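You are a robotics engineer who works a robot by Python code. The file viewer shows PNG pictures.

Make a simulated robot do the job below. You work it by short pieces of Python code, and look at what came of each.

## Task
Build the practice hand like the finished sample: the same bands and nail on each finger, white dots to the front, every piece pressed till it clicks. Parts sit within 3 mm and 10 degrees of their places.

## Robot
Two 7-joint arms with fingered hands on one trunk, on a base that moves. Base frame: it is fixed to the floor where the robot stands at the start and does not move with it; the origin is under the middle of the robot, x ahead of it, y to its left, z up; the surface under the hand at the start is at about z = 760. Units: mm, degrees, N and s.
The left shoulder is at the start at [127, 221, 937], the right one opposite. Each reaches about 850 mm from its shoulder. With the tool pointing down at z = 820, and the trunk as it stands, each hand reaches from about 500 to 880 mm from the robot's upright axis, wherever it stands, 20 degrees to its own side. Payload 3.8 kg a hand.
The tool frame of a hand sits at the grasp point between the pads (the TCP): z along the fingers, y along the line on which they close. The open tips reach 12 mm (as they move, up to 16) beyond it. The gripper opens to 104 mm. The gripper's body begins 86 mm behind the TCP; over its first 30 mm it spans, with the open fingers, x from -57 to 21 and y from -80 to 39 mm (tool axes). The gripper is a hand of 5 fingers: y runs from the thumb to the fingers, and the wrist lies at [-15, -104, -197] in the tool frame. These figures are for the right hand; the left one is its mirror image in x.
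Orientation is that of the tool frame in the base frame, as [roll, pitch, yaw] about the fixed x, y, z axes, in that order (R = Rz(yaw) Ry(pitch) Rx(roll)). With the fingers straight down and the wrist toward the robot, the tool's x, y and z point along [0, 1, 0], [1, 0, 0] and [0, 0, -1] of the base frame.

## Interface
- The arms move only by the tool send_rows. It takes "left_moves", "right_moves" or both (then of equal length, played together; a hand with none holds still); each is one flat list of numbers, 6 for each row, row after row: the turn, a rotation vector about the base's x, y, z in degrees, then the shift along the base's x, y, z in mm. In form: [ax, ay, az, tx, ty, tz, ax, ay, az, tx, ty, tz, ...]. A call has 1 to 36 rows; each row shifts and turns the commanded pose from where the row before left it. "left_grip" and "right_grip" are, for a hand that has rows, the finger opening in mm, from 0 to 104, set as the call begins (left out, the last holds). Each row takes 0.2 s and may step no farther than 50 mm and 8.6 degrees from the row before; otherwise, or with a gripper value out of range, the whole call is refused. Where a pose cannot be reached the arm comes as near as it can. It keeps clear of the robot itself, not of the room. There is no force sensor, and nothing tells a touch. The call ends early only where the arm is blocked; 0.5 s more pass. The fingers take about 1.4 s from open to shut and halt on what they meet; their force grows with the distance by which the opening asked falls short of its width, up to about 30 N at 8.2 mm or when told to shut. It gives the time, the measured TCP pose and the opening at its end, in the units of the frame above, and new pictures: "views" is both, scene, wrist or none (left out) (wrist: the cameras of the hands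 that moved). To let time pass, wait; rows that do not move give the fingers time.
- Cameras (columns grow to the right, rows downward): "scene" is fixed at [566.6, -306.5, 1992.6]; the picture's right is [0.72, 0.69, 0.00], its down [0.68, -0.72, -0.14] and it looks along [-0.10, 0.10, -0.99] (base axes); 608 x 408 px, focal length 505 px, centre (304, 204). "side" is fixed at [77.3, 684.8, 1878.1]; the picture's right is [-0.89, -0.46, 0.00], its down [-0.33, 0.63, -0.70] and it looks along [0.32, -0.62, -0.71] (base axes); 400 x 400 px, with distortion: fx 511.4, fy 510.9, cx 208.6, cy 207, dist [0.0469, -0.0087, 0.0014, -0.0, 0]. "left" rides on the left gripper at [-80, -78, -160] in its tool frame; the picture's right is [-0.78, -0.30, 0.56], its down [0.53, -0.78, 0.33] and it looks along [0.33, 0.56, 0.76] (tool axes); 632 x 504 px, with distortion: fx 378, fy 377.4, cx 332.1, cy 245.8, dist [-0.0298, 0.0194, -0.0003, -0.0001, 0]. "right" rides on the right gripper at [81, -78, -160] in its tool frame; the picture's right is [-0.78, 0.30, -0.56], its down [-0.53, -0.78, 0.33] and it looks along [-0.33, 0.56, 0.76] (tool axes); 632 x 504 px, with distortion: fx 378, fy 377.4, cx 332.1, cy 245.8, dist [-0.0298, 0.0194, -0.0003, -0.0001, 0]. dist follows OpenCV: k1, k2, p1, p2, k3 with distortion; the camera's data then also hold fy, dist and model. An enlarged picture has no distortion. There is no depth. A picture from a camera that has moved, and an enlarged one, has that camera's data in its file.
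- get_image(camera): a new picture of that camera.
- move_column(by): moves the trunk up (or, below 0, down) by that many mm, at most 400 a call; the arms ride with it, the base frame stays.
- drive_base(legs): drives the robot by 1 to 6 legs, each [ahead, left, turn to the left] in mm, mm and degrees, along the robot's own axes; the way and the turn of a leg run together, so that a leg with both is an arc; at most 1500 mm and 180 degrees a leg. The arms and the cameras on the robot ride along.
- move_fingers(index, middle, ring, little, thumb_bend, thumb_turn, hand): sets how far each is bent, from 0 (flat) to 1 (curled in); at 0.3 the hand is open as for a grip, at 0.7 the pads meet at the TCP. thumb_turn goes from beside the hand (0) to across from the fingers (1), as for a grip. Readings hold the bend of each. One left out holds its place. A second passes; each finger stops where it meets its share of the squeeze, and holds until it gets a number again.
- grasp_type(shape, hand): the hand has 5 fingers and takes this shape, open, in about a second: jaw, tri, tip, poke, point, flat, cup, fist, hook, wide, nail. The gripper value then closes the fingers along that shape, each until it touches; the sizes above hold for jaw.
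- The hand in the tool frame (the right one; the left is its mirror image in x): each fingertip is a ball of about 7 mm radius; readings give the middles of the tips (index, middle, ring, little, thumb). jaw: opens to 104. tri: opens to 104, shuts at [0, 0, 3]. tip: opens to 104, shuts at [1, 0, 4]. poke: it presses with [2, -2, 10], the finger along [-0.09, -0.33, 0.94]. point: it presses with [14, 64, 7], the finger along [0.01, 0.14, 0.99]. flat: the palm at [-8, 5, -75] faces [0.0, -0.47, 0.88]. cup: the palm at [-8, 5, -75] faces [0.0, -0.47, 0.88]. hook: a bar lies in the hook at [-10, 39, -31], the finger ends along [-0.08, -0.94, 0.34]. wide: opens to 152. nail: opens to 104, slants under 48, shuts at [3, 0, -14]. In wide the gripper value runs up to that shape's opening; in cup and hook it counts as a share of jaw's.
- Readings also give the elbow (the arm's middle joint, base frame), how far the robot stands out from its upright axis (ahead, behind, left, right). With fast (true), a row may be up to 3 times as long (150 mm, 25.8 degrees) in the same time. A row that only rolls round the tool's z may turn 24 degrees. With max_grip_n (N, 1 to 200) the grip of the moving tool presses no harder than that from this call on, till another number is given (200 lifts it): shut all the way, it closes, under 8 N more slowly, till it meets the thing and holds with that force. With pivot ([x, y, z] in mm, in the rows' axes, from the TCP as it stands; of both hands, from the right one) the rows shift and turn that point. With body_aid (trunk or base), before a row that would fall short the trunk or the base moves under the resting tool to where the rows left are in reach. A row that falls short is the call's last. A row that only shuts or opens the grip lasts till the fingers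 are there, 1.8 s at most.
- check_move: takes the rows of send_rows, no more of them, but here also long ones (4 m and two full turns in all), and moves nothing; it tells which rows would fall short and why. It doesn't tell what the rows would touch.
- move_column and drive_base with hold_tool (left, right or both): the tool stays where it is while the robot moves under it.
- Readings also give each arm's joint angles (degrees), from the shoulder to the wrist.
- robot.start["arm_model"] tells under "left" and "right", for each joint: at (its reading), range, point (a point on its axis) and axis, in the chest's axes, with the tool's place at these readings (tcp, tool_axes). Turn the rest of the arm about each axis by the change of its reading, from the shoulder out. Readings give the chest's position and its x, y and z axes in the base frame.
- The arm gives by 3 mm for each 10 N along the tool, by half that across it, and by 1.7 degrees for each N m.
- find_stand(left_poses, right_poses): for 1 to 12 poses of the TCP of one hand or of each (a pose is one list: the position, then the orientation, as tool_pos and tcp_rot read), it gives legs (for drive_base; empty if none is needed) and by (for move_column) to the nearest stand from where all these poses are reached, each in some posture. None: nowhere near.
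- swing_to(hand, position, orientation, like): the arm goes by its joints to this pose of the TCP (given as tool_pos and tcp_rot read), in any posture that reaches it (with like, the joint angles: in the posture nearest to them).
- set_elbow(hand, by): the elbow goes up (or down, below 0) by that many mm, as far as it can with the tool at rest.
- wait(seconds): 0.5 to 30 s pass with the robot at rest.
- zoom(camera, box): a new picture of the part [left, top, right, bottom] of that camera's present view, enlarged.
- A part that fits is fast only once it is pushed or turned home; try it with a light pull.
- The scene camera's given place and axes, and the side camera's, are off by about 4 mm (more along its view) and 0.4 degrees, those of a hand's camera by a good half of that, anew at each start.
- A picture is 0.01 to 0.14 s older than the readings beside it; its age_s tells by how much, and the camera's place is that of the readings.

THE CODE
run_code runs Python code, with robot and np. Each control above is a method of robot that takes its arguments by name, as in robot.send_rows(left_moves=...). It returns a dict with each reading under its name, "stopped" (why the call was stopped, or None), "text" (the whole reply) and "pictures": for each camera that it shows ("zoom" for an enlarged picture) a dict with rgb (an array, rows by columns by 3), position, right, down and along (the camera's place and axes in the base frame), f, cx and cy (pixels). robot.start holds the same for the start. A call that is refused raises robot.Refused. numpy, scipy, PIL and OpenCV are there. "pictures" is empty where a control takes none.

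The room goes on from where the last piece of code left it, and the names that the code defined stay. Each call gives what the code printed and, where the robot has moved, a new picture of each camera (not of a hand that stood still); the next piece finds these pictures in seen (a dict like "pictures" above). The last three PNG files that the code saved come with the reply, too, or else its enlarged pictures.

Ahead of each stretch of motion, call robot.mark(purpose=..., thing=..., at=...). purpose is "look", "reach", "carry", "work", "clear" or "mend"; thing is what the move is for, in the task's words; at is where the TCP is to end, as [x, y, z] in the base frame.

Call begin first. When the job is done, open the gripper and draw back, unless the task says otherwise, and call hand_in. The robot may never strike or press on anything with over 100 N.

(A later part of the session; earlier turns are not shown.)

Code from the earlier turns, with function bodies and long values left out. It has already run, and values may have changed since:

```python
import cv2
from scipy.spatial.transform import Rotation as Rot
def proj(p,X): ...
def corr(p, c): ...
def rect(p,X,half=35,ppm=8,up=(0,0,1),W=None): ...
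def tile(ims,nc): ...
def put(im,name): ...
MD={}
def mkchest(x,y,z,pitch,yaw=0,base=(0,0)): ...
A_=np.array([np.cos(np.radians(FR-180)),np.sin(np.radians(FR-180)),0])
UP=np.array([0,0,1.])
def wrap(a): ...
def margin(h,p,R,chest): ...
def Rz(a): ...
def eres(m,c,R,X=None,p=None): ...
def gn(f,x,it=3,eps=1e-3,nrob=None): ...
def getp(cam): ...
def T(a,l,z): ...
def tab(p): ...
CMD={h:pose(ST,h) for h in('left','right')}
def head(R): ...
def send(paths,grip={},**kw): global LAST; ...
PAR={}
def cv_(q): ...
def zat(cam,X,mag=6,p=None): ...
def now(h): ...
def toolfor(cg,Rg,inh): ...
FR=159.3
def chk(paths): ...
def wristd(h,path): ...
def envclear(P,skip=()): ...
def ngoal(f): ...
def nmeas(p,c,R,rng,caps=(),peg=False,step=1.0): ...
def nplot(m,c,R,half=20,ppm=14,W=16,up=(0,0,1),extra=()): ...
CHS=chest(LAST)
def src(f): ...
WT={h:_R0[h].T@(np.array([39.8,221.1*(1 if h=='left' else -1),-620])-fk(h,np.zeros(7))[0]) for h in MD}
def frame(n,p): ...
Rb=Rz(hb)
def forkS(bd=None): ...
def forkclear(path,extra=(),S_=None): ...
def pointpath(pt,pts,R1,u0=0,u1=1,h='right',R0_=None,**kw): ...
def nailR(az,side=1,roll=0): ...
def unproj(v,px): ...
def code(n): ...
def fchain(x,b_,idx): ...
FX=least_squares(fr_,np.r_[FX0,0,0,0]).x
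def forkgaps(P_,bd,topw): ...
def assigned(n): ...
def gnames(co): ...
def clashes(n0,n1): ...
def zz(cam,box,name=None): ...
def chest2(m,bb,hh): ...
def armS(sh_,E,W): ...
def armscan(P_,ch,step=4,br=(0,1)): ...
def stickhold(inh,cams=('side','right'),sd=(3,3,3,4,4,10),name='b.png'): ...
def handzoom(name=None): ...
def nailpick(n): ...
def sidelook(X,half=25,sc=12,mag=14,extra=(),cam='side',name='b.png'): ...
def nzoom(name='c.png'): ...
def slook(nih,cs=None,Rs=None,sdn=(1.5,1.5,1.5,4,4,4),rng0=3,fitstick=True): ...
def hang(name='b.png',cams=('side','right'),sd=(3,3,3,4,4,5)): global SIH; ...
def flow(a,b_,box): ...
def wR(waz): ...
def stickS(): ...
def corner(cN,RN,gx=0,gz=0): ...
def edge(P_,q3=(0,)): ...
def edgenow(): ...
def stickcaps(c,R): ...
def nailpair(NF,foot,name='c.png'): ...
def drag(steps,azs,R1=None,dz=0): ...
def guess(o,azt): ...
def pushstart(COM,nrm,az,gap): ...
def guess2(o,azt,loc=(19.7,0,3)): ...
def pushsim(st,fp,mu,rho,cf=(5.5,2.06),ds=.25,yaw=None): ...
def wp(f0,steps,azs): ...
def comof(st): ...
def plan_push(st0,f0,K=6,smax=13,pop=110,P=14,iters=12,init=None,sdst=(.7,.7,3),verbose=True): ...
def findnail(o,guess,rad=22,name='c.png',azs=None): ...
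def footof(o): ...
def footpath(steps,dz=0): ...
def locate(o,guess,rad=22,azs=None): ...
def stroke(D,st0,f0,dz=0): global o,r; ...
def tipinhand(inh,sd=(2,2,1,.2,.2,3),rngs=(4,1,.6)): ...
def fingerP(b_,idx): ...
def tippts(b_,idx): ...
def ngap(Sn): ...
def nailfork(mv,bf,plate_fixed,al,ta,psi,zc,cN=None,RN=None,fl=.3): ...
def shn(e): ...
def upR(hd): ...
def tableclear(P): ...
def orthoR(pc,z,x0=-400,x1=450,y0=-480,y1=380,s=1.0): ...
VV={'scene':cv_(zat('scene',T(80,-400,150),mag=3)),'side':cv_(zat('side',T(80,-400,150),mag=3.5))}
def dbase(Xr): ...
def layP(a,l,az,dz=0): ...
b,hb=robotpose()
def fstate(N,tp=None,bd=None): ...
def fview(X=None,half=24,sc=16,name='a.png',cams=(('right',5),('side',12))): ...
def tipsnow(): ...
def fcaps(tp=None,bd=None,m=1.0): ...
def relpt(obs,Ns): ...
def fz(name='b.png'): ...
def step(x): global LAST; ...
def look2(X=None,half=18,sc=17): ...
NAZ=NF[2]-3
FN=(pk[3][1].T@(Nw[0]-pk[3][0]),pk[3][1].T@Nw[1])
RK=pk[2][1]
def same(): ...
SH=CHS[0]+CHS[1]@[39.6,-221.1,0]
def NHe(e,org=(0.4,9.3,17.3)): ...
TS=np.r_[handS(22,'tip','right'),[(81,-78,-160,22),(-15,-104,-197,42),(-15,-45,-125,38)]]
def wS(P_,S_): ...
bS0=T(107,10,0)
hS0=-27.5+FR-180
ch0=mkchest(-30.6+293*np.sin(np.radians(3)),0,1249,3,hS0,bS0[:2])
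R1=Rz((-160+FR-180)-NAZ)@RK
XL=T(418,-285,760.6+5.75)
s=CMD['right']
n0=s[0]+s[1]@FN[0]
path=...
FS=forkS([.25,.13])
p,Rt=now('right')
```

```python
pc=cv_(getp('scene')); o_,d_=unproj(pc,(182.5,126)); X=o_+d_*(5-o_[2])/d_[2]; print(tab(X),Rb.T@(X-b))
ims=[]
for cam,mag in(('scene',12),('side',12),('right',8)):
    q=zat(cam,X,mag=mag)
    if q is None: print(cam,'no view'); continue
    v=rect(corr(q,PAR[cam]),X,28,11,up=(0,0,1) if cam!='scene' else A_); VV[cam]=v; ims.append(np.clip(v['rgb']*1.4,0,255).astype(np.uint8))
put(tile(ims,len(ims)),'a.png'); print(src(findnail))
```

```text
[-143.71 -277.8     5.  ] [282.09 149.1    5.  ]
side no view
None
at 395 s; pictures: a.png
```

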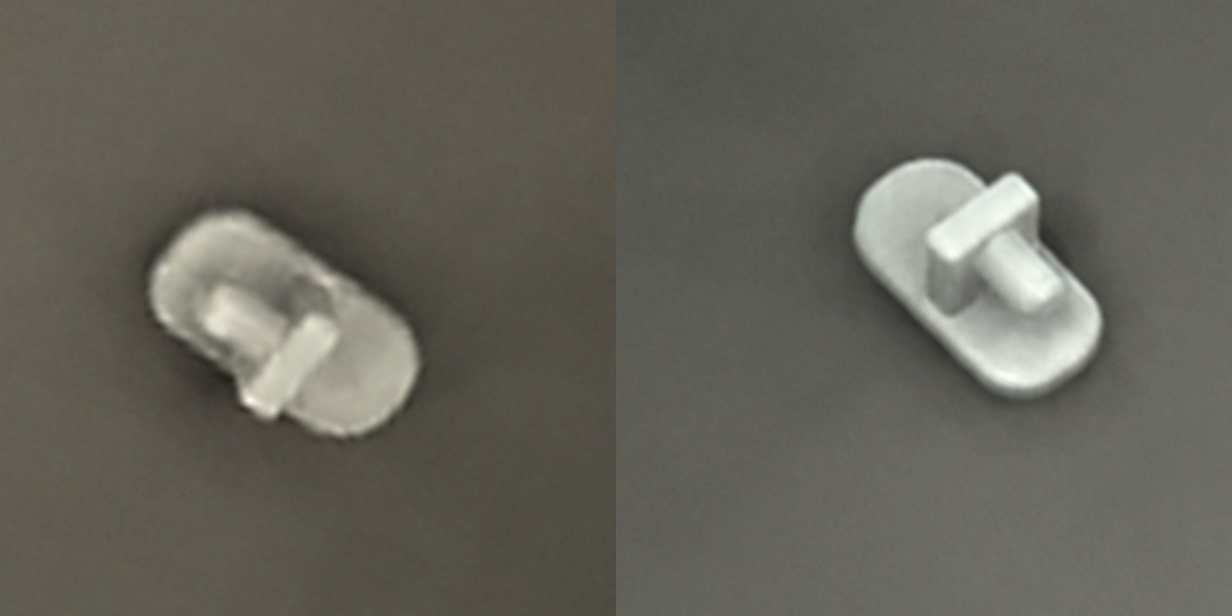

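```python
def downR(az): z=Rz(az)@[1,0,0]; x=-UP; return np.c_[x,np.cross(z,x),z]
def naildown(X,az,cams=('scene',),caps=(),rngs=(6,1.5,.7,.5),name='a.png',sd=(6,6,12),z0=0):
    qs=[zat(cam,X,mag=10 if cam in('side','scene') else 6) for cam in cams]; ps=[corr(q,PAR[q['cam']]) for q in qs]; x=np.zeros(3)
    def P(x): return np.r_[X[:2]+x[:2],z0+9.8],downR(az+x[2])
    for rng in rngs:
        ms=[nmeas(p,*P(x),rng,caps,True) for p in ps]
        x,r_,s=gn(lambda x:np.r_[np.concatenate([eres(m,*P(x)) for m in ms])*(.25 if rng>2 else .6),x/np.array(sd)],x,2,nrob=3)
    c,R=P(x); put(tile([np.clip(nplot(m,c,R,24,14,24)*1.4,0,255).astype(np.uint8) for m in ms],len(ms)),name); print(cams,'nail',tab(c),'top end az (table)',round(wrap(az+x[2]+180-FR),1)); return c,R,az+x[2]
ND=naildown(T(-144,-275,9.8),-125+FR-180); ND=naildown(ND[0],ND[2],rngs=(2.5,1.2,.7,.5)); NDr=naildown(ND[0],ND[2],cams=('right',),rngs=(10,2.5,1.2,.7,.5),sd=(10,10,5),name='b.png')
def fingerP(b_,idx):
    if idx:
        th=np.radians(55-108*b_); u=np.array([np.sin(th),np.cos(th)]); P=np.array([25.2,-77.8])+np.array([0,47.2,72.9,89.2])[:,None]*u
        xt=11.7-19*min(b_,.3); x0=11
    else:
        P=fchain(FX,b_,0)+np.array([0,.2,.4,.6])[:,None]; xt=-11; x0=-9.5
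    return np.c_[x0+(xt-x0)*np.array([0,.52,.82,1]),P]
TP={(i,round(x,3)):tippts(x,i) for i in(0,1) for x in np.arange(0,.4,.005)}
def downfork(mv,bf,sg,al,ta,psi,zc,N,fl=1.5,sh=None):
    """pinch across the block of the face-down nail; sg: the closing finger is on the nail's sg*y side"""
    cN,RN=N[0],N[1]; Fx=TP[1-mv,round(bf,3)]; cf=Fx[17,:3]; bs=np.arange(0,.4,.005); ds=np.array([np.linalg.norm(TP[mv,round(x,3)][17,:3]-cf) for x in bs]); k0=ds.argmin()
    if ds[0]<26.3 or ds[k0]>24.3: return None
    bc=np.interp(-24.9,-ds[:k0],bs[:k0]); cm=fingerP(bc,mv)[3]; pl=(cm-cf)/np.linalg.norm(cm-cf); mid=(cm+cf)/2; n=mid-WT['right']; n-=pl*(n@pl); n/=np.linalg.norm(n)
    pw=Rz(psi)@RN[:,1]*sg; R=frame(-UP,pw)@frame(n,pl).T; R=Rot.from_rotvec(pw*np.radians(ta)).as_matrix()@Rot.from_rotvec(np.cross(UP,pw)*np.radians(al)).as_matrix()@R
    low=min(((S[:,:3]@R.T)[:,2]-S[:,3]).min() for S in [Fx]+[TP[mv,round(x,3)] for x in np.arange(max(0,round((bc-.04)/.005)*.005),bc+.025,.005)])
    p=cN+RN@[0,0,zc]-R@mid; p[2]=cN[2]-9.8+fl-low; toN=lambda S,p:np.c_[(S[:,:3]@R.T+p-cN)@RN,S[:,3:]]; p=p-pw*4
    for _ in range(6): gf=ngap(toN(Fx,p)); p=p+pw*gf[0]
    prev=None
    for x in np.arange(0,bc+.04,.005):
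        gm=ngap(toN(TP[mv,round(x,3)],p))
        if gm[0]<0: break
        prev=gm
    if prev is None or gm[0]>0: return None
    ln=gm[1]-gf[1]; ln/=np.linalg.norm(ln); W=p+R@WT['right']
    return dict(bc=x-.005*(-gm[0])/(prev[0]-gm[0]),cone=(np.degrees(np.arccos(-gf[2]@ln)),np.degrees(np.arccos(gm[2]@ln))),cf=gf[1],cm=gm[1],kf=gf[3],km=gm[3],hf=(p+R@cf)[2],hm=(p+R@cm)[2],d=np.hypot(108,872-W[2]),p=p,R=R,W=W,open=ngap(toN(TP[mv,0.],p))[0],pw=pw,dmin=ds[k0])
for mv,bfs in((1,(.08,.1,.12,.14,.17,.2)),(0,(.1,.15,.2,.25))):
    for bf in bfs:
        rs=[(al,ta,e) for al in range(-12,13,3) for ta in(-10,-5,0,5,10) for e in [downfork(mv,bf,1,al,ta,0,1.9,ND)] if e and e['d']<619]
        if rs: al,ta,e=min(rs,key=lambda t:max(t[2]['cone'])+3*max(0,max(t[2]['hf'],t[2]['hm'])-11.5)); print('mv',mv,'bf',bf,'al',al,'ta',ta,shn(e),'dmin',e['dmin'].round(1),'head',round(head(e['R'])),'cam',tab(e['p']+e['R']@[81,-78,-160]-ND[0]).round())
        else: print(mv,bf,'none')
```

```text
('scene',) nail [-145.01 -273.8     9.8 ] top end az (table) -127.7
('scene',) nail [-145.03 -273.83    9.8 ] top end az (table) -127.5
('right',) nail [-148.32 -272.13    9.8 ] top end az (table) -127.5
mv 1 bf 0.08 al -9 ta -5 bc 0.011 cone 10/6 cf [-4.1 -5.4  2.8] cm [-2.9  5.4  3.8] parts 1.59/2.00 h 8.6/12.4 d 605 open 1.3 wrist [-107. -276.  277.] dmin 22.5 head -120 cam [122. -21. 204.]
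mv 1 bf 0.1 al -6 ta -5 bc 0.025 cone 9/11 cf [-4.1 -5.4  3.3] cm [-2.2  5.4  3.8] parts 1.59/2.00 h 9.2/11.8 d 606 open 3.3 wrist [-100. -281.  276.] dmin 22.0 head -119 cam [127. -21. 200.]
mv 1 bf 0.12 al -6 ta -10 bc 0.040 cone 10/10 cf [-4.1 -5.4  3.2] cm [-2.4  5.4  3.8] parts 1.59/2.00 h 9.2/11.7 d 608 open 5.4 wrist [ -92. -259.  273.] dmin 21.5 head -115 cam [134.  -0. 196.]
mv 1 bf 0.14 al -6 ta -10 bc 0.055 cone 12/8 cf [-4.1 -5.4  3.6] cm [-2.6  5.4  3.8] parts 1.59/2.00 h 9.5/12.1 d 607 open 7.8 wrist [ -98. -253.  274.] dmin 21.0 head -111 cam [129.   8. 199.]
mv 1 bf 0.17 al -3 ta -10 bc 0.077 cone 10/13 cf [-4.1 -5.4  3.8] cm [-1.8  5.4  3.8] parts 1.59/2.00 h 10.1/11.4 d 608 open 10.6 wrist [ -99. -253.  273.] dmin 20.2 head -108 cam [129.  13. 198.]
mv 1 bf 0.2 al -3 ta -10 bc 0.100 cone 13/12 cf [-4.1 -5.4  3.8] cm [-2.2  5.4  3.8] parts 1.59/2.00 h 10.3/11.6 d 608 open 13.9 wrist [-113. -242.  274.] dmin 19.4 head -102 cam [118.  26. 202.]
mv 0 bf 0.1 al 9 ta -10 bc 0.021 cone 11/2 cf [-2.7 -5.4  1.6] cm [-4.1  5.4  0. ] parts 2.00/1.65 h 12.5/8.7 d 608 open 2.4 wrist [-149. -215.  274.] dmin 22.2 head 9 cam [-53. 125. 197.]
mv 0 bf 0.15 al 9 ta -10 bc 0.067 cone 10/3 cf [-3.1 -5.4  1.6] cm [-4.1  5.4  0. ] parts 2.00/1.65 h 12.9/9.1 d 609 open 6.9 wrist [-152. -213.  273.] dmin 20.9 head 5 cam [-49. 131. 195.]
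mv 0 bf 0.2 al 9 ta 10 bc 0.112 cone 10/10 cf [-2.7 -5.4  2.2] cm [-4.1  5.4  0.8] parts 2.00/1.71 h 12.5/8.7 d 610 open 14.5 wrist [-210. -285.  271.] dmin 19.5 head 13 cam [-86.  79. 208.]
mv 0 bf 0.25 al 9 ta 0 bc 0.141 cone 3/3 cf [ 1.1 -5.4  0.1] cm [0.6 5.4 0.4] parts 20.00/2.00 h 13.4/9.5 d 607 open 18.7 wrist [-183. -247.  274.] dmin 18.1 head 5 cam [-58. 111. 203.]
at 395 s; pictures: a.png, b.png
```

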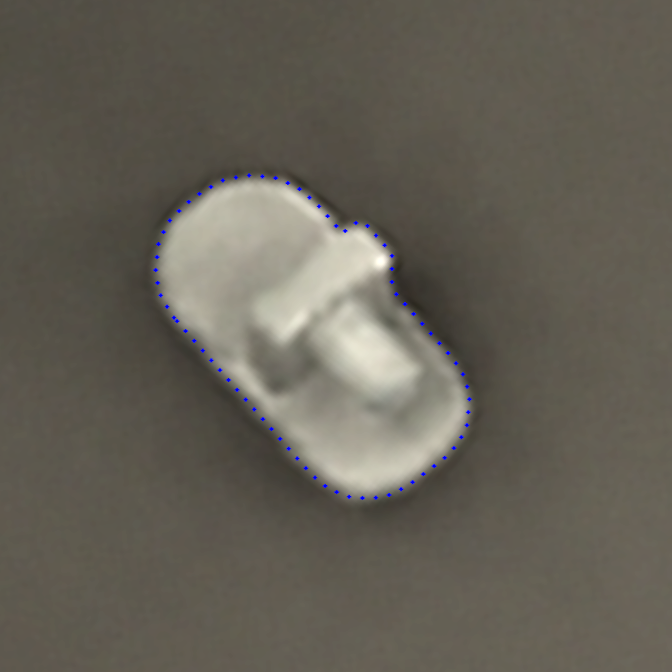

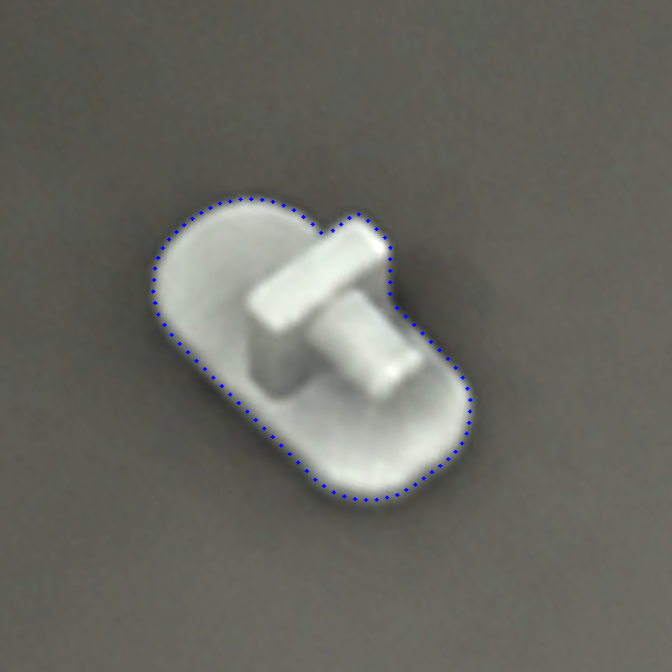

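```python
q=getp('left'); pc=cv_(q); im=np.clip(pc['rgb']*1.3,0,255).astype(np.uint8).copy(); im=cv2.resize(im,None,fx=2,fy=2,interpolation=cv2.INTER_CUBIC)
def gridon(im,pc,k,z=0):
    for a in range(-1300,401,100):
        X=np.array([T(a,l,z) for l in range(-1500,1500,20)]); ok=(X-pc['position'])@pc['along']>.55*np.linalg.norm(X-pc['position'],axis=1)
        for u,l in zip(proj(pc,X[ok]),np.arange(-1500,1500,20)[ok]):
            if 0<u[0]<im.shape[1]/k and 0<u[1]<im.shape[0]/k:
                cv2.circle(im,tuple(np.round(u*k).astype(int)),1,(255,255,0),-1)
                if l%400==0 and a%200==100: cv2.putText(im,f'{a},{l}',tuple(np.round(u*k).astype(int)),0,.45,(255,0,0))
gridon(im,pc,2); put(im,'a.png')
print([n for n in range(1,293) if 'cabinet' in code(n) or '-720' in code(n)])
for h in('left','right'): print(h,MD[h]['lo'],MD[h]['hi'])
```

```text
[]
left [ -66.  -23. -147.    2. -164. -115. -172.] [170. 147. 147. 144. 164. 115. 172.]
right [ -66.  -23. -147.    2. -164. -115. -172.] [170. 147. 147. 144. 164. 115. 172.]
at 395 s; pictures: a.png
```

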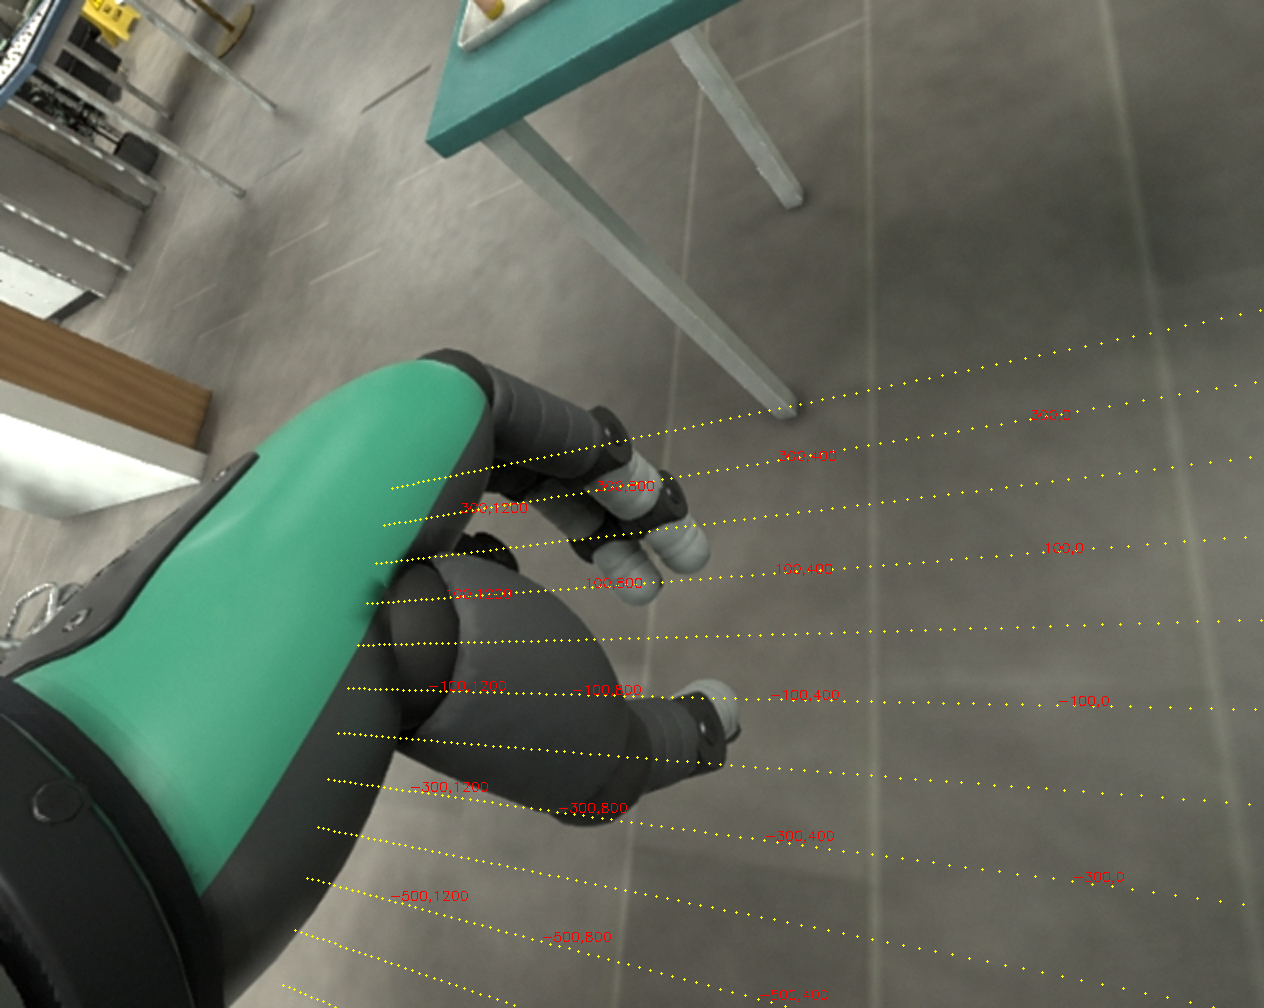

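```python
q=getp('right'); pc=cv_(q); im=np.clip(pc['rgb']*1.5,0,255).astype(np.uint8).copy(); im=cv2.resize(im,None,fx=2.5,fy=2.5,interpolation=cv2.INTER_CUBIC); gridon(im,pc,2.5); put(im,'a.png')
q=getp('side'); pc=cv_(q); im=np.clip(pc['rgb']*1.3,0,255).astype(np.uint8).copy(); im=cv2.resize(im,None,fx=2.5,fy=2.5,interpolation=cv2.INTER_CUBIC); gridon(im,pc,2.5); put(im,'b.png')
pc=cv_({**robot.start['pictures']['left'],'cam':'left'}) if False else None
ims=[np.clip(robot.start['pictures'][c]['rgb']*1.3,0,255).astype(np.uint8) for c in('left','right')]; put(tile(ims,2),'c.png')
```

```text
at 395 s; pictures: a.png, b.png, c.png
```

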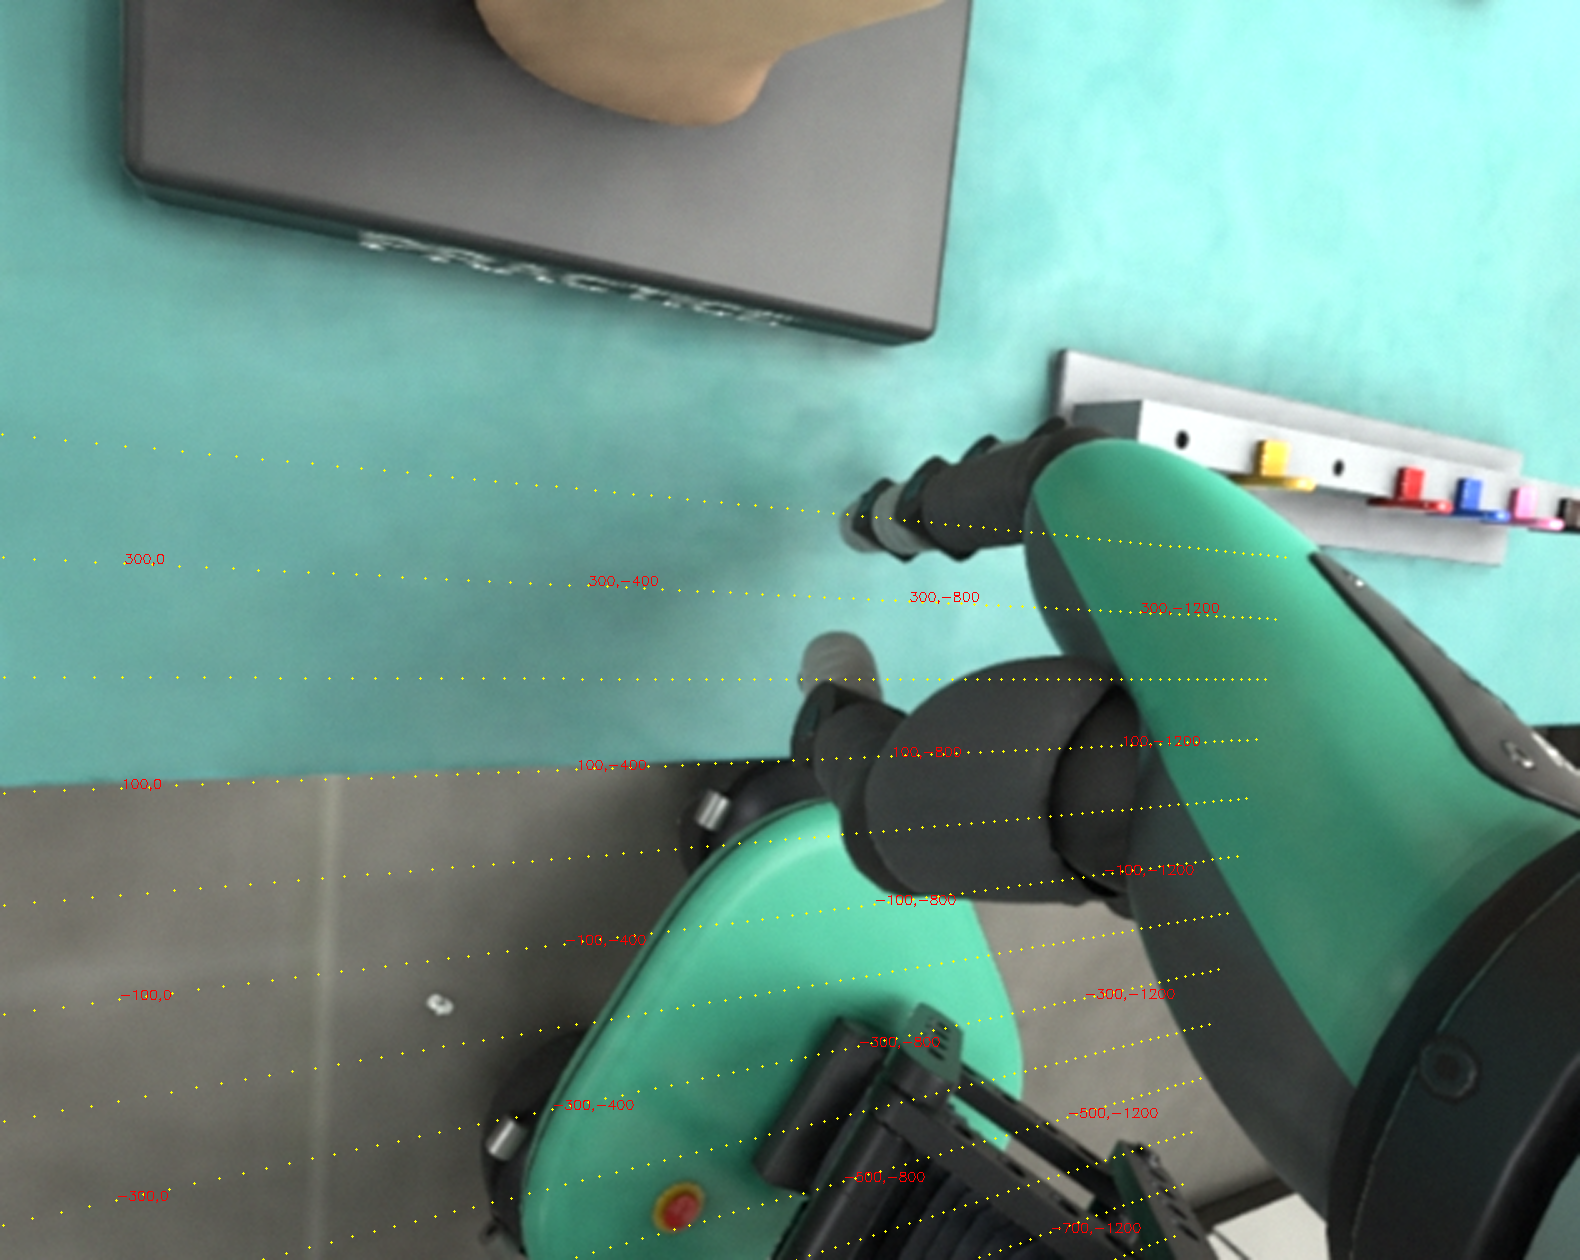

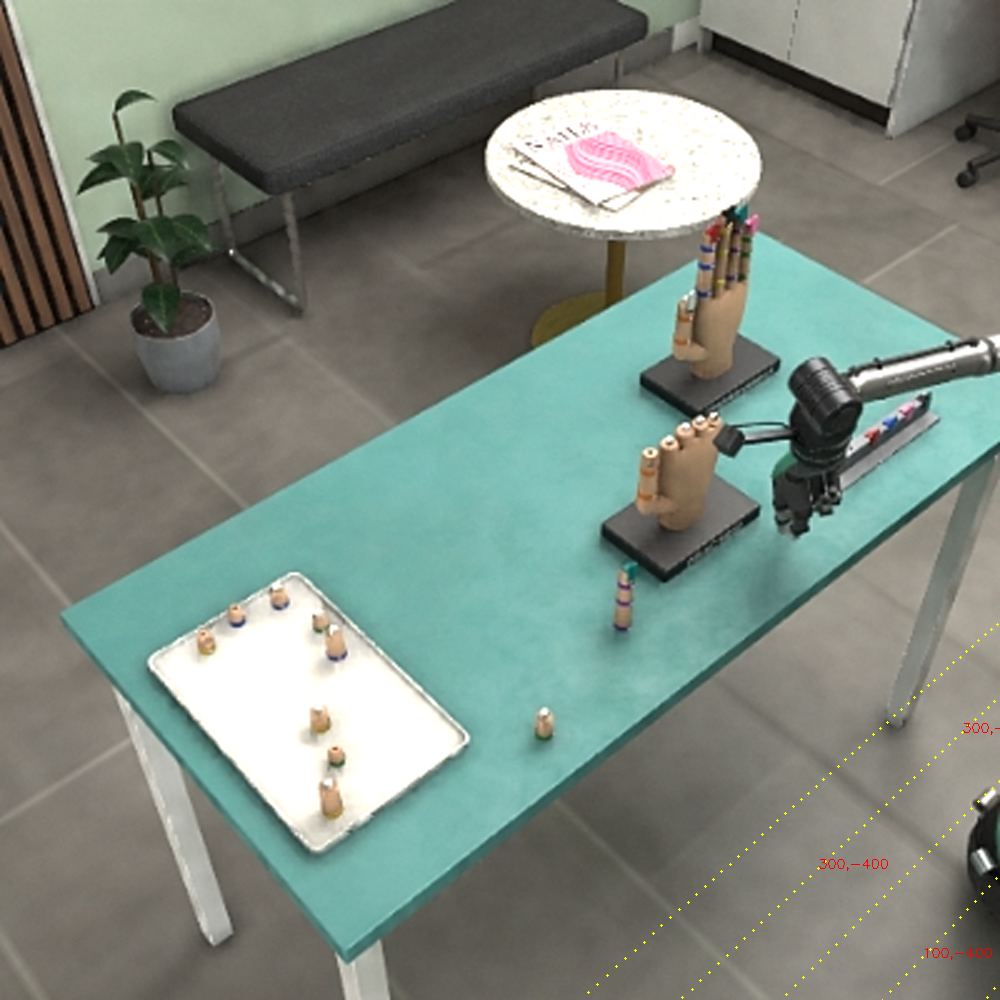

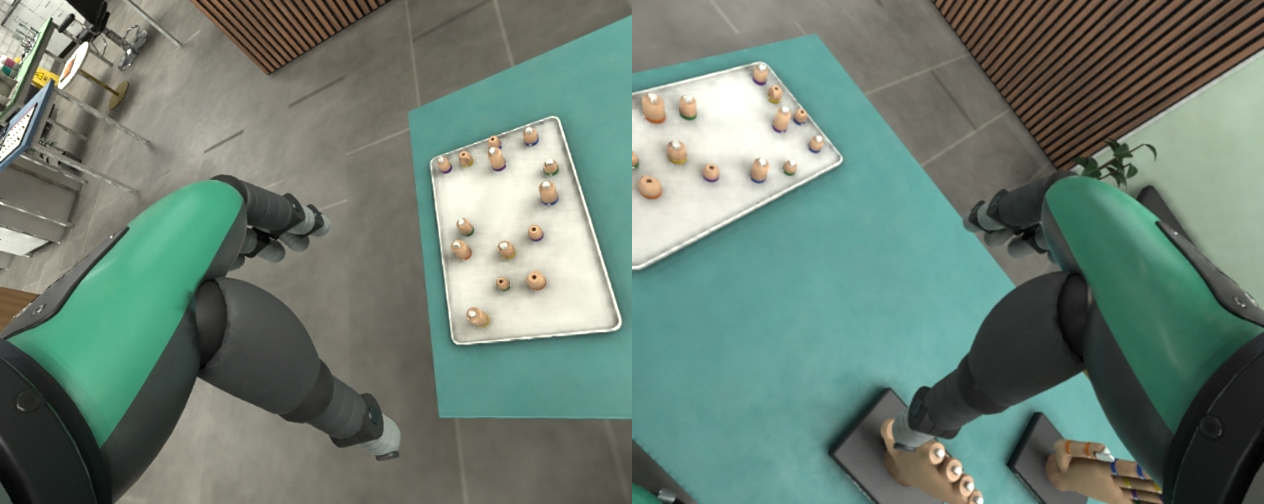

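```python
for bf,al,ta in((.25,0,0),(.25,2,0),(.25,4,0),(.25,2,5),(.25,2,-5),(.22,2,0),(.22,4,5),(.28,0,0)):
    e=downfork(0,bf,1,al,ta,0,1.3,ND); print(bf,al,ta,shn(e),'head',round(head(e['R'])))
E2=downfork(0,.25,1,2,0,0,1.3,ND); FS=forkS([.25,.1]); Wd=wS((E2['p'],E2['R']),FS)
for hd in(125,135,145):
    hh=hd+FR-180; best=[]
    for ang in range(-90,11,5):
        for rr in(120,135,150):
            wr=np.array([152+rr*np.cos(np.radians(ang)),-222+rr*np.sin(np.radians(ang)),0]); bb=E2['W']*[1,1,0]-Rz(hh)@wr
            d=dbase(np.c_[(Wd[:,:3]-bb)@Rz(hh),Wd[:,3]]); best.append((round(d.min()),ang,rr,tab(bb).round()[:2].tolist(),round(float(np.hypot(rr,872-E2['W'][2])),1)))
    print(hd,[max([x for x in best if x[2]==rr]) for rr in(120,135,150)])
```

```text
0.25 0 0 bc 0.140 cone 50/34 cf [ 3.8 -5.4  0. ] cm [-2.6  5.4  0. ] parts 20.00/1.82 h 9.4/9.4 d 619 open 18.8 wrist [-215. -222.  262.] head 2
0.25 2 0 bc 0.141 cone 47/25 cf [ 3.2 -5.4  0. ] cm [-1.5  5.4  0. ] parts 20.00/1.88 h 10.3/9.4 d 616 open 19.1 wrist [-208. -227.  265.] head 2
0.25 4 0 bc 0.142 cone 45/17 cf [ 2.6 -5.4  0. ] cm [-0.5  5.4  0. ] parts 20.00/1.94 h 11.1/9.4 d 613 open 19.3 wrist [-201. -233.  268.] head 3
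0.25 2 5 bc 0.144 cone 85/34 cf [ 3.2 -5.4  0. ] cm [-3.5  5.4  0. ] parts 20.00/1.76 h 10.1/9.2 d 617 open 19.7 wrist [-221. -245.  264.] head 4
0.25 2 -5 bc 0.140 cone 24/20 cf [ 3.  -5.4  0. ] cm [-0.7  5.4  0. ] parts 20.00/1.94 h 10.6/9.7 d 617 open 18.6 wrist [-194. -209.  265.] head 0
0.22 2 0 bc 0.125 cone 90/35 cf [ 3.2 -4.7  0. ] cm [-4.1  5.4  0. ] parts 20.00/1.71 h 10.1/9.2 d 615 open 16.2 wrist [-207. -228.  266.] head 4
0.22 4 5 bc 0.129 cone 18/15 cf [-0.9 -5.4  1.4] cm [-4.1  5.4  0. ] parts 2.00/1.71 h 10.7/9.0 d 614 open 17.1 wrist [-213. -251.  268.] head 7
0.28 0 0 bc 0.165 cone 18/19 cf [ 3.8 -5.4  0. ] cm [0.3 5.4 0. ] parts 20.00/2.00 h 9.6/9.6 d 620 open 22.5 wrist [-214. -222.  261.] head 0
125 [(7, -75, 120, [-380.0, -571.0], 618.4), (22, -75, 135, [-389.0, -582.0], 621.5), (37, -75, 150, [-399.0, -594.0], 624.9)]
135 [(0, -80, 120, [-326.0, -590.0], 618.4), (15, -85, 135, [-344.0, -595.0], 621.5), (30, -85, 150, [-354.0, -607.0], 624.9)]
145 [(-11, -80, 120, [-261.0, -605.0], 618.4), (4, -80, 135, [-268.0, -619.0], 621.5), (19, -80, 150, [-274.0, -632.0], 624.9)]
at 395 s; pictures: none, as the robot has not moved
```

```python
def tippts(b_,idx):
    P=fingerP(b_,idx); o=[[*(P[2]+(P[3]-P[2])*t),7.0,1+t] for t in np.linspace(0,1,18)]; th=np.radians(np.arange(0,360,15))
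    for s in(-1,1): o+=[[P[2][0]+s*6.6,P[2][1]+6.9*np.cos(t),P[2][2]+6.9*np.sin(t),.3,12] for t in th]
    u=P[3]-P[2]; u/=np.linalg.norm(u); dn=np.array([0,u[2],-u[1]])
    o+=[[*(P[3]+dn*6.7+u*a+np.array([s,0,0])),.7,20] for a in(-3,-1,1,3,4.5) for s in(-3.7,-2,0,2,3.7)]
    return np.array(o)
TP={(i,round(x,3)):tippts(x,i) for i in(0,1) for x in np.arange(0,.4,.005)}
def close(p,R,pw,bf,N,mv=0):
    cN,RN=N[0],N[1]; Fx=TP[1-mv,round(bf,3)]; toN=lambda S,p:np.c_[(S[:,:3]@R.T+p-cN)@RN,S[:,3:]]; p=p-pw*3
    for _ in range(7): gf=ngap(toN(Fx,p)); p=p+pw*gf[0]
    prev=None
    for x in np.arange(0.04,.25,.005):
        gm=ngap(toN(TP[mv,round(x,3)],p))
        if gm[0]<0: break
        prev=gm
    if prev is None: return None
    ln=gm[1]-gf[1]; ln/=np.linalg.norm(ln); Sn=toN(Fx,p); nc=ngap(Sn[Sn[:,4]==20])[0]
    return max(np.degrees(np.arccos(-gf[2]@ln)),np.degrees(np.arccos(gm[2]@ln))),nc,gf[1],gm[1]
res=[]
for bf in(.15,.18,.2,.22,.25):
  for al in(2,4,6,8):
    for ta in(0,5,10):
      for psi in(-6,0,6):
        for zc in(0.3,1.2):
            e=downfork(0,bf,1,al,ta,psi,zc,ND,fl=1.6)
            if e is None or e['W'][2]<265.5 or e['kf']>3 or e['hf']>12.3: continue
            rs=[close(e['p']+ND[1][:,2]*dz+UP*dh,e['R'],e['pw'],bf,ND) for dz,dh in((0,0),(1,0),(-1,0),(0,1))]
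            if any(r_ is None for r_ in rs): continue
            res.append((max(r_[0] for r_ in rs)+25*max(0,.4-min(r_[1] for r_ in rs)),bf,al,ta,psi,zc,e,[round(r_[0]) for r_ in rs],[round(r_[1],1) for r_ in rs]))
res.sort(key=lambda t:t[0])
for t in res[:12]: print(round(t[0]),t[1:6],t[7],t[8],shn(t[6]))
```

```text
12 (0.2, 8, 5, 0, 0.3) [11, 12, 9, 6] [np.float64(1.5), np.float64(0.5), np.float64(1.9), np.float64(1.5)] bc 0.113 cone 9/11 cf [-2.4 -5.4  0.5] cm [-4.1  5.4  0. ] parts 2.00/1.71 h 12.2/8.7 d 608 open 14.3 wrist [-198. -262.  273.]
12 (0.18, 8, 5, -6, 1.2) [10, 10, 12, 6] [np.float64(1.4), np.float64(0.4), np.float64(1.6), np.float64(1.4)] bc 0.094 cone 10/3 cf [-2.3 -5.4  0. ] cm [-4.1  5.4  0.6] parts 2.00/1.65 h 12.1/8.7 d 608 open 12.5 wrist [-197. -258.  274.]
12 (0.15, 6, 10, -6, 1.2) [12, 12, 12, 8] [np.float64(1.4), np.float64(1.0), np.float64(1.4), np.float64(1.4)] bc 0.067 cone 12/7 cf [-2.  -5.4  0.1] cm [-4.1  5.4  1.3] parts 2.00/1.71 h 11.8/9.3 d 612 open 8.4 wrist [-218. -269.  270.]
13 (0.15, 6, 10, 0, 1.2) [13, 13, 11, 9] [np.float64(1.5), np.float64(0.5), np.float64(1.8), np.float64(1.5)] bc 0.066 cone 13/8 cf [-2.  -5.4  1.4] cm [-4.1  5.4  0. ] parts 2.00/1.71 h 11.8/9.3 d 612 open 8.6 wrist [-218. -277.  270.]
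13 (0.2, 8, 10, -6, 1.2) [11, 11, 10, 8] [np.float64(1.3), np.float64(0.3), np.float64(1.5), np.float64(1.3)] bc 0.112 cone 11/9 cf [-2.5 -5.4  0.2] cm [-4.1  5.4  1.4] parts 2.00/1.71 h 12.3/8.9 d 611 open 15.1 wrist [-213. -274.  270.]
13 (0.15, 8, 0, -6, 1.2) [10, 10, 13, 5] [np.float64(1.7), np.float64(0.7), np.float64(1.7), np.float64(1.6)] bc 0.066 cone 10/2 cf [-2.3 -5.4  0. ] cm [-4.1  5.4  0.4] parts 2.00/1.65 h 12.1/8.6 d 606 open 8.5 wrist [-180. -242.  276.]
13 (0.18, 6, 10, -6, 1.2) [13, 13, 13, 9] [np.float64(1.5), np.float64(0.6), np.float64(1.4), np.float64(1.3)] bc 0.093 cone 13/9 cf [-1.9 -5.4  0.1] cm [-4.1  5.4  1.2] parts 2.00/1.71 h 11.7/9.1 d 613 open 12.4 wrist [-219. -268.  269.]
14 (0.18, 6, 10, 0, 0.3) [12, 14, 14, 7] [np.float64(1.8), np.float64(1.0), np.float64(1.8), np.float64(1.6)] bc 0.094 cone 12/9 cf [-1.9 -5.4  0.5] cm [-4.1  5.4  0. ] parts 2.00/1.71 h 11.7/9.1 d 613 open 12.9 wrist [-219. -275.  269.]
15 (0.15, 6, 5, -6, 1.2) [13, 13, 15, 9] [np.float64(1.6), np.float64(0.9), np.float64(1.6), np.float64(1.4)] bc 0.066 cone 13/4 cf [-1.8 -5.4  0. ] cm [-4.1  5.4  0.8] parts 2.00/1.65 h 11.6/9.0 d 609 open 8.4 wrist [-203. -253.  273.]
15 (0.22, 6, 10, 0, 0.3) [14, 15, 9, 9] [np.float64(1.4), np.float64(0.4), np.float64(1.8), np.float64(1.4)] bc 0.130 cone 14/13 cf [-1.6 -5.4  0.5] cm [-4.1  5.4  0. ] parts 2.00/1.71 h 11.4/8.8 d 614 open 17.8 wrist [-219. -274.  267.]
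15 (0.18, 6, 5, -6, 1.2) [14, 14, 15, 9] [np.float64(1.4), np.float64(0.4), np.float64(1.5), np.float64(1.4)] bc 0.093 cone 14/5 cf [-1.6 -5.4  0. ] cm [-4.1  5.4  0.6] parts 2.00/1.65 h 11.4/8.8 d 610 open 12.3 wrist [-204. -251.  272.]
16 (0.18, 8, 0, -6, 1.2) [9, 9, 12, 8] [np.float64(1.2), np.float64(0.2), np.float64(1.6), np.float64(1.2)] bc 0.094 cone 9/1 cf [-2.4 -5.4  0. ] cm [-4.1  5.4  0.2] parts 2.00/1.65 h 12.2/8.8 d 607 open 11.9 wrist [-181. -241.  275.]
at 395 s; pictures: none, as the robot has not moved
```

```python
def desc(e,bf,N=None):
    N=N or ND; o=''
    for idx,x in((1,bf),(0,e['bc'])):
        P=(fingerP(x,idx)@e['R'].T+e['p']-N[0])@N[1]; u=P[2]-P[3]; u/=np.linalg.norm(u); o+=f" | y {P[3][1]:.1f} z {P[3][2]:.1f} h {9.8-P[3][0]:.1f} away {np.degrees(np.arcsin(u[1]*np.sign(P[3][1]))):.0f} tow+z {np.degrees(np.arcsin(u[2])):.0f}"
    return o
for bf,al,ta,psi,zc in((.25,4,0,0,.3),(.25,4,5,0,.3),(.25,4,10,0,.3),(.25,6,5,-6,.8),(.25,4,10,-8,.8),(.22,5,5,-4,.8),(.22,4,0,-6,.5),(.2,8,5,0,.3),(.2,5,5,-6,1),(.28,3,5,-6,.8),(.28,4,10,-8,1),(.3,2,10,-8,.8)):
    e=downfork(0,bf,1,al,ta,psi,zc,ND,fl=1.6); c_=close(e['p'],e['R'],e['pw'],bf,ND); print((bf,al,ta,psi,zc),f"bc {e['bc']:.3f} d {e['d']:.0f} cone {c_[0]:.0f} nailgap {c_[1]:.1f}",e['cf'].round(1),e['cm'].round(1),desc(e,bf))
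```

```text
(0.25, 4, 0, 0, 0.3) bc 0.156 d 613 cone 9 nailgap 0.5 [-1.3 -5.4  0.3] [0.4 5.4 0.8]  | y -12.4 z 0.3 h 11.1 away 9 tow+z -15 | y 12.4 z 0.3 h 9.3 away 0 tow+z -23
(0.25, 4, 5, 0, 0.3) bc 0.156 d 615 cone 9 nailgap 0.8 [-1.1 -5.4  0.4] [0.6 5.4 0.8]  | y -12.4 z 0.4 h 10.9 away 9 tow+z -10 | y 12.4 z 0.3 h 9.1 away 0 tow+z -18
(0.25, 4, 10, 0, 0.3) bc 0.156 d 618 cone 9 nailgap 1.1 [-0.9 -5.4  0.5] [0.9 5.4 0.7]  | y -12.4 z 0.5 h 10.7 away 9 tow+z -5 | y 12.4 z 0.2 h 8.9 away 0 tow+z -13
(0.25, 6, 5, -6, 0.8) bc 0.155 d 612 cone 18 nailgap 0.8 [-1.9 -5.4  0. ] [0.7 5.4 2.5]  | y -12.4 z -0.4 h 11.7 away 6 tow+z -10 | y 12.4 z 1.8 h 9.1 away 4 tow+z -17
(0.25, 4, 10, -8, 0.8) bc 0.155 d 618 cone 17 nailgap 1.2 [-0.9 -5.4  0. ] [0.9 5.4 2.8]  | y -12.4 z -0.8 h 10.7 away 8 tow+z -6 | y 12.4 z 2.3 h 8.9 away 2 tow+z -13
(0.22, 5, 5, -4, 0.8) bc 0.130 d 612 cone 15 nailgap 1.1 [-1.3 -5.4  0. ] [-4.1  5.4  0. ]  | y -12.4 z 0.0 h 11.1 away 9 tow+z -9 | y 12.6 z 1.3 h 8.9 away -2 tow+z -14
(0.22, 4, 0, -6, 0.5) bc 0.130 d 613 cone 17 nailgap 1.3 [-1.1 -5.4  0. ] [-4.1  5.4  0. ]  | y -12.4 z -0.8 h 10.9 away 10 tow+z -14 | y 12.6 z 1.5 h 9.1 away -2 tow+z -19
(0.2, 8, 5, 0, 0.3) bc 0.113 d 608 cone 11 nailgap 1.5 [-2.4 -5.4  0.5] [-4.1  5.4  0. ]  | y -12.4 z 0.5 h 12.2 away 8 tow+z -7 | y 12.6 z -0.3 h 8.7 away -3 tow+z -12
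(0.2, 5, 5, -6, 1) bc 0.111 d 612 cone 16 nailgap 1.3 [-1.2 -5.4  0. ] [-4.1  5.4  0.9]  | y -12.4 z -0.2 h 11.0 away 10 tow+z -8 | y 12.9 z 1.6 h 8.8 away -5 tow+z -12
(0.28, 3, 5, -6, 0.8) bc 0.180 d 617 cone 15 nailgap 0.3 [-0.8 -5.4  0. ] [0.4 5.4 2.5]  | y -12.4 z -0.4 h 10.6 away 7 tow+z -12 | y 12.4 z 2.0 h 9.3 away 6 tow+z -20
(0.28, 4, 10, -8, 1) bc 0.180 d 618 cone 16 nailgap 0.6 [-1.  -5.4  0. ] [0.7 5.4 2.5]  | y -12.4 z -0.6 h 10.8 away 6 tow+z -7 | y 12.4 z 2.5 h 9.1 away 7 tow+z -15
(0.3, 2, 10, -8, 0.8) bc 0.197 d 622 cone 15 nailgap 0.5 [-0.3 -5.4  0. ] [0.5 5.4 2.7]  | y -12.3 z -0.9 h 10.1 away 6 tow+z -8 | y 12.4 z 2.4 h 9.2 away 9 tow+z -17
at 395 s; pictures: none, as the robot has not moved
```

```python
E2=downfork(0,.25,1,5,8,0,.4,ND,fl=1.6); print(shn(E2),desc(E2,.25),head(E2['R'])); FS=forkS([.25,.1]); Wd=wS((E2['p'],E2['R']),FS)
def dbase2(Xr):
    d=dbase(np.c_[Xr[:,:3],0*Xr[:,3]]); dz=np.maximum(np.abs(Xr[:,2]-166)-13,0); return np.minimum(np.where(d>0,np.hypot(d,dz),dz+d*.3),d+28)-Xr[:,3]
for hd in(125,135,145,155):
    hh=hd+FR-180; best=[]
    for ang in range(-100,11,5):
        for rr in(110,125):
            wr=np.array([152+rr*np.cos(np.radians(ang)),-222+rr*np.sin(np.radians(ang)),0]); bb=E2['W']*[1,1,0]-Rz(hh)@wr
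            d=dbase2(np.c_[(Wd[:,:3]-bb)@Rz(hh),Wd[:,3]]); best.append((round(d.min()),int(d.argmin()),ang,rr,tab(bb).round()[:2].tolist(),round(float(np.hypot(rr,872-E2['W'][2])),1)))
    print(hd,[max([x for x in best if x[3]==rr]) for rr in(110,125)])
print(len(FS),FS[-12:])
```

```text
bc 0.156 cone 11/11 cf [-1.3 -5.4  0.6] cm [0.8 5.4 0.8] parts 2.00/2.00 h 11.1/9.0 d 615 open 21.4 wrist [-217. -264.  267.]  | y -12.4 z 0.6 h 11.1 away 8 tow+z -7 | y 12.4 z 0.3 h 9.0 away 1 tow+z -15 6.979404672282158
125 [(11, 208, -85, 110, [-396.0, -587.0], 615.2), (25, 208, -80, 125, [-400.0, -605.0], 618.1)]
135 [(7, 207, -80, 110, [-330.0, -619.0], 615.2), (22, 208, -80, 125, [-338.0, -631.0], 618.1)]
145 [(3, 204, -80, 110, [-266.0, -633.0], 615.2), (18, 204, -80, 125, [-273.0, -647.0], 618.1)]
155 [(-4, 204, -80, 110, [-202.0, -636.0], 615.2), (11, 204, -85, 125, [-216.0, -647.0], 618.1)]
231 [[ -15.    -79.42 -167.     40.33]
 [ -15.    -81.88 -170.     40.5 ]
 [ -15.    -84.33 -173.     40.67]
 [ -15.    -86.79 -176.     40.83]
 [ -15.    -89.25 -179.     41.  ]
 [ -15.    -91.71 -182.     41.17]
 [ -15.    -94.17 -185.     41.33]
 [ -15.    -96.62 -188.     41.5 ]
 [ -15.    -99.08 -191.     41.67]
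 [ -15.   -101.54 -194.     41.83]
 [ -15.   -104.   -197.     42.  ]
 [  81.    -78.   -160.     22.  ]]
at 395 s; pictures: none, as the robot has not moved
```

```python
E2=downfork(0,.25,1,5,5,0,.4,ND,fl=1.6); print(shn(E2),desc(E2,.25),head(E2['R']),close(E2['p'],E2['R'],E2['pw'],.25,ND)[:2]); Wd=wS((E2['p'],E2['R']),FS); Wd=np.r_[Wd,Wd+[0,0,20,0],Wd+[0,0,50,0]]
for hd in(135,142,150):
    hh=hd+FR-180; best=[]
    for ang in range(-100,11,5):
        for rr in(125,135):
            wr=np.array([152+rr*np.cos(np.radians(ang)),-222+rr*np.sin(np.radians(ang)),0]); bb=E2['W']*[1,1,0]-Rz(hh)@wr
            d=dbase2(np.c_[(Wd[:,:3]-bb)@Rz(hh),Wd[:,3]]); best.append((round(d.min()),int(d.argmin()),ang,rr,tab(bb).round()[:2].tolist(),round(float(np.hypot(rr,872-E2['W'][2])),1)))
    print(hd,[max([x for x in best if x[3]==rr]) for rr in(125,135)])
hh=142+FR-180; wr=np.array([152+130*np.cos(np.radians(-78)),-222+130*np.sin(np.radians(-78)),0]); b5=E2['W']*[1,1,0]-Rz(hh)@wr; print(tab(b5),'nail in robot frame',Rz(hh).T@(ND[0]-b5))
chL=chest2(636,b5,hh); chL=(chL[0]+UP*2.7,chL[1]); armscan((E2['p'],E2['R']),chL,4,(0,))
M=Rb@Rz(hh).T; Pc=(b+M@(E2['p']-b5)+UP*(280+105),M@E2['R']); print('carry',tab(Pc[0]),head(Pc[1])); armscan(Pc,CHS,4,(0,))
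```

```text
bc 0.156 cone 11/11 cf [-1.5 -5.4  0.5] cm [0.7 5.4 0.8] parts 2.00/2.00 h 11.3/9.1 d 613 open 21.2 wrist [-209. -254.  268.]  | y -12.4 z 0.5 h 11.3 away 8 tow+z -10 | y 12.4 z 0.3 h 9.1 away 1 tow+z -18 5.814449393985285 (np.float64(11.332094135081968), np.float64(0.6924827134774991))
135 [(18, 206, -80, 125, [-330.0, -621.0], 616.4), (28, 207, -80, 135, [-336.0, -629.0], 618.5)]
142 [(15, 206, -80, 125, [-285.0, -633.0], 616.4), (25, 206, -80, 135, [-289.0, -641.0], 618.5)]
150 [(10, 204, -85, 125, [-241.0, -635.0], 616.4), (20, 204, -85, 135, [-245.0, -644.0], 618.5)]
[-282.82 -639.11    0.  ] nail in robot frame [ 116.3  -372.68    9.8 ]
shoulder [-268. -370.  873.] wrist [-209. -254.  268.] d 618.8
0 0 [ 18.  12.   1.  24.  28. -29. 103.] elbow [-212. -336.  587.] lim 35.0 edge 521.0
0 20 [ 19.   8.  20.  24.  15. -30.  96.] elbow [-221. -344.  585.] lim 31.0 edge 530.0
0 40 [ 21.   4.  39.  24.   2. -31.  89.] elbow [-232. -349.  583.] lim 27.0 edge 541.0
0 60 [ 24.   1.  59.  24. -11. -30.  81.] elbow [-244. -349.  582.] lim 24.0 edge 553.0
0 80 [ 28.  -0.  78.  24. -24. -29.  73.] elbow [-255. -346.  581.] lim 23.0 edge 565.0
0 100 [ 33.  -1.  98.  24. -38. -27.  66.] elbow [-265. -339.  581.] lim 22.0 edge 570.0
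0 120 [ 37.   1. 117.  24. -52. -24.  60.] elbow [-272. -329.  583.] lim 24.0 edge 570.0
0 140 [ 40.   3. 137.  24. -67. -21.  55.] elbow [-275. -317.  585.] lim 10.0 edge 570.0
0 240 [  38.   23. -124.   24.  142.   -9.  108.] elbow [-237. -281.  595.] lim 22.0 edge 543.0
0 260 [  34.   24. -103.   24.  111.  -12.  121.] elbow [-225. -285.  596.] lim 44.0 edge 532.0
0 280 [ 29.  24. -81.  24.  89. -16. 123.] elbow [-215. -292.  595.] lim 47.0 edge 522.0
0 300 [ 24.  23. -60.  24.  71. -20. 121.] elbow [-208. -302.  594.] lim 46.0 edge 516.0
0 320 [ 21.  20. -39.  24.  56. -24. 116.] elbow [-205. -313.  592.] lim 43.0 edge 513.0
0 340 [ 19.  16. -19.  24.  42. -27. 110.] elbow [-207. -325.  590.] lim 39.0 edge 515.0
carry [ 210.24 -617.77  431.19] -76.28555060601472
shoulder [  53. -678. 1206.] wrist [ 236. -617.  653.] d 585.5
0 0 [ -8.  11.   7.  51.  15. -53. 114.] elbow [  86. -737.  921.] lim 34.0 edge 102.0
0 20 [ -6.   2.  24.  51.   3. -54. 104.] elbow [  59. -712.  915.] lim 25.0 edge 102.0
0 40 [ -1.  -5.  42.  51. -10. -53.  94.] elbow [  43. -679.  913.] lim 18.0 edge 102.0
0 60 [  6. -11.  61.  51. -22. -51.  84.] elbow [  38. -643.  915.] lim 12.0 edge 102.0
0 80 [ 15. -14.  81.  51. -34. -47.  75.] elbow [  45. -607.  921.] lim 9.0 edge 102.0
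0 100 [ 24. -14. 101.  51. -46. -42.  66.] elbow [  63. -577.  931.] lim 9.0 edge 102.0
0 120 [ 33. -11. 121.  51. -58. -36.  58.] elbow [  90. -555.  942.] lim 12.0 edge 102.0
0 140 [ 40.  -5. 139.  51. -71. -28.  52.] elbow [ 124. -545.  954.] lim 8.0 edge 100.0
0 220 [  43.   29. -148.   51.  123.   -9.  145.] elbow [ 234. -620.  983.] lim -1.0 edge 84.0
0 240 [  35.   35. -126.   51.   94.  -17.  156.] elbow [ 239. -656.  980.] lim 16.0 edge 82.0
0 260 [  25.   39. -102.   51.   77.  -25.  154.] elbow [ 232. -692.  974.] lim 18.0 edge 84.0
0 280 [ 13.  39. -76.  51.  64. -33. 149.] elbow [ 214. -722.  965.] lim 23.0 edge 88.0
0 300 [  3.  35. -52.  51.  51. -40. 141.] elbow [ 186. -744.  953.] lim 31.0 edge 93.0
0 320 [ -4.  28. -31.  51.  39. -45. 133.] elbow [ 153. -754.  941.] lim 39.0 edge 98.0
0 340 [ -8.  20. -11.  51.  27. -50. 124.] elbow [ 118. -752.  930.] lim 43.0 edge 101.0
at 395 s; pictures: none, as the robot has not moved
```

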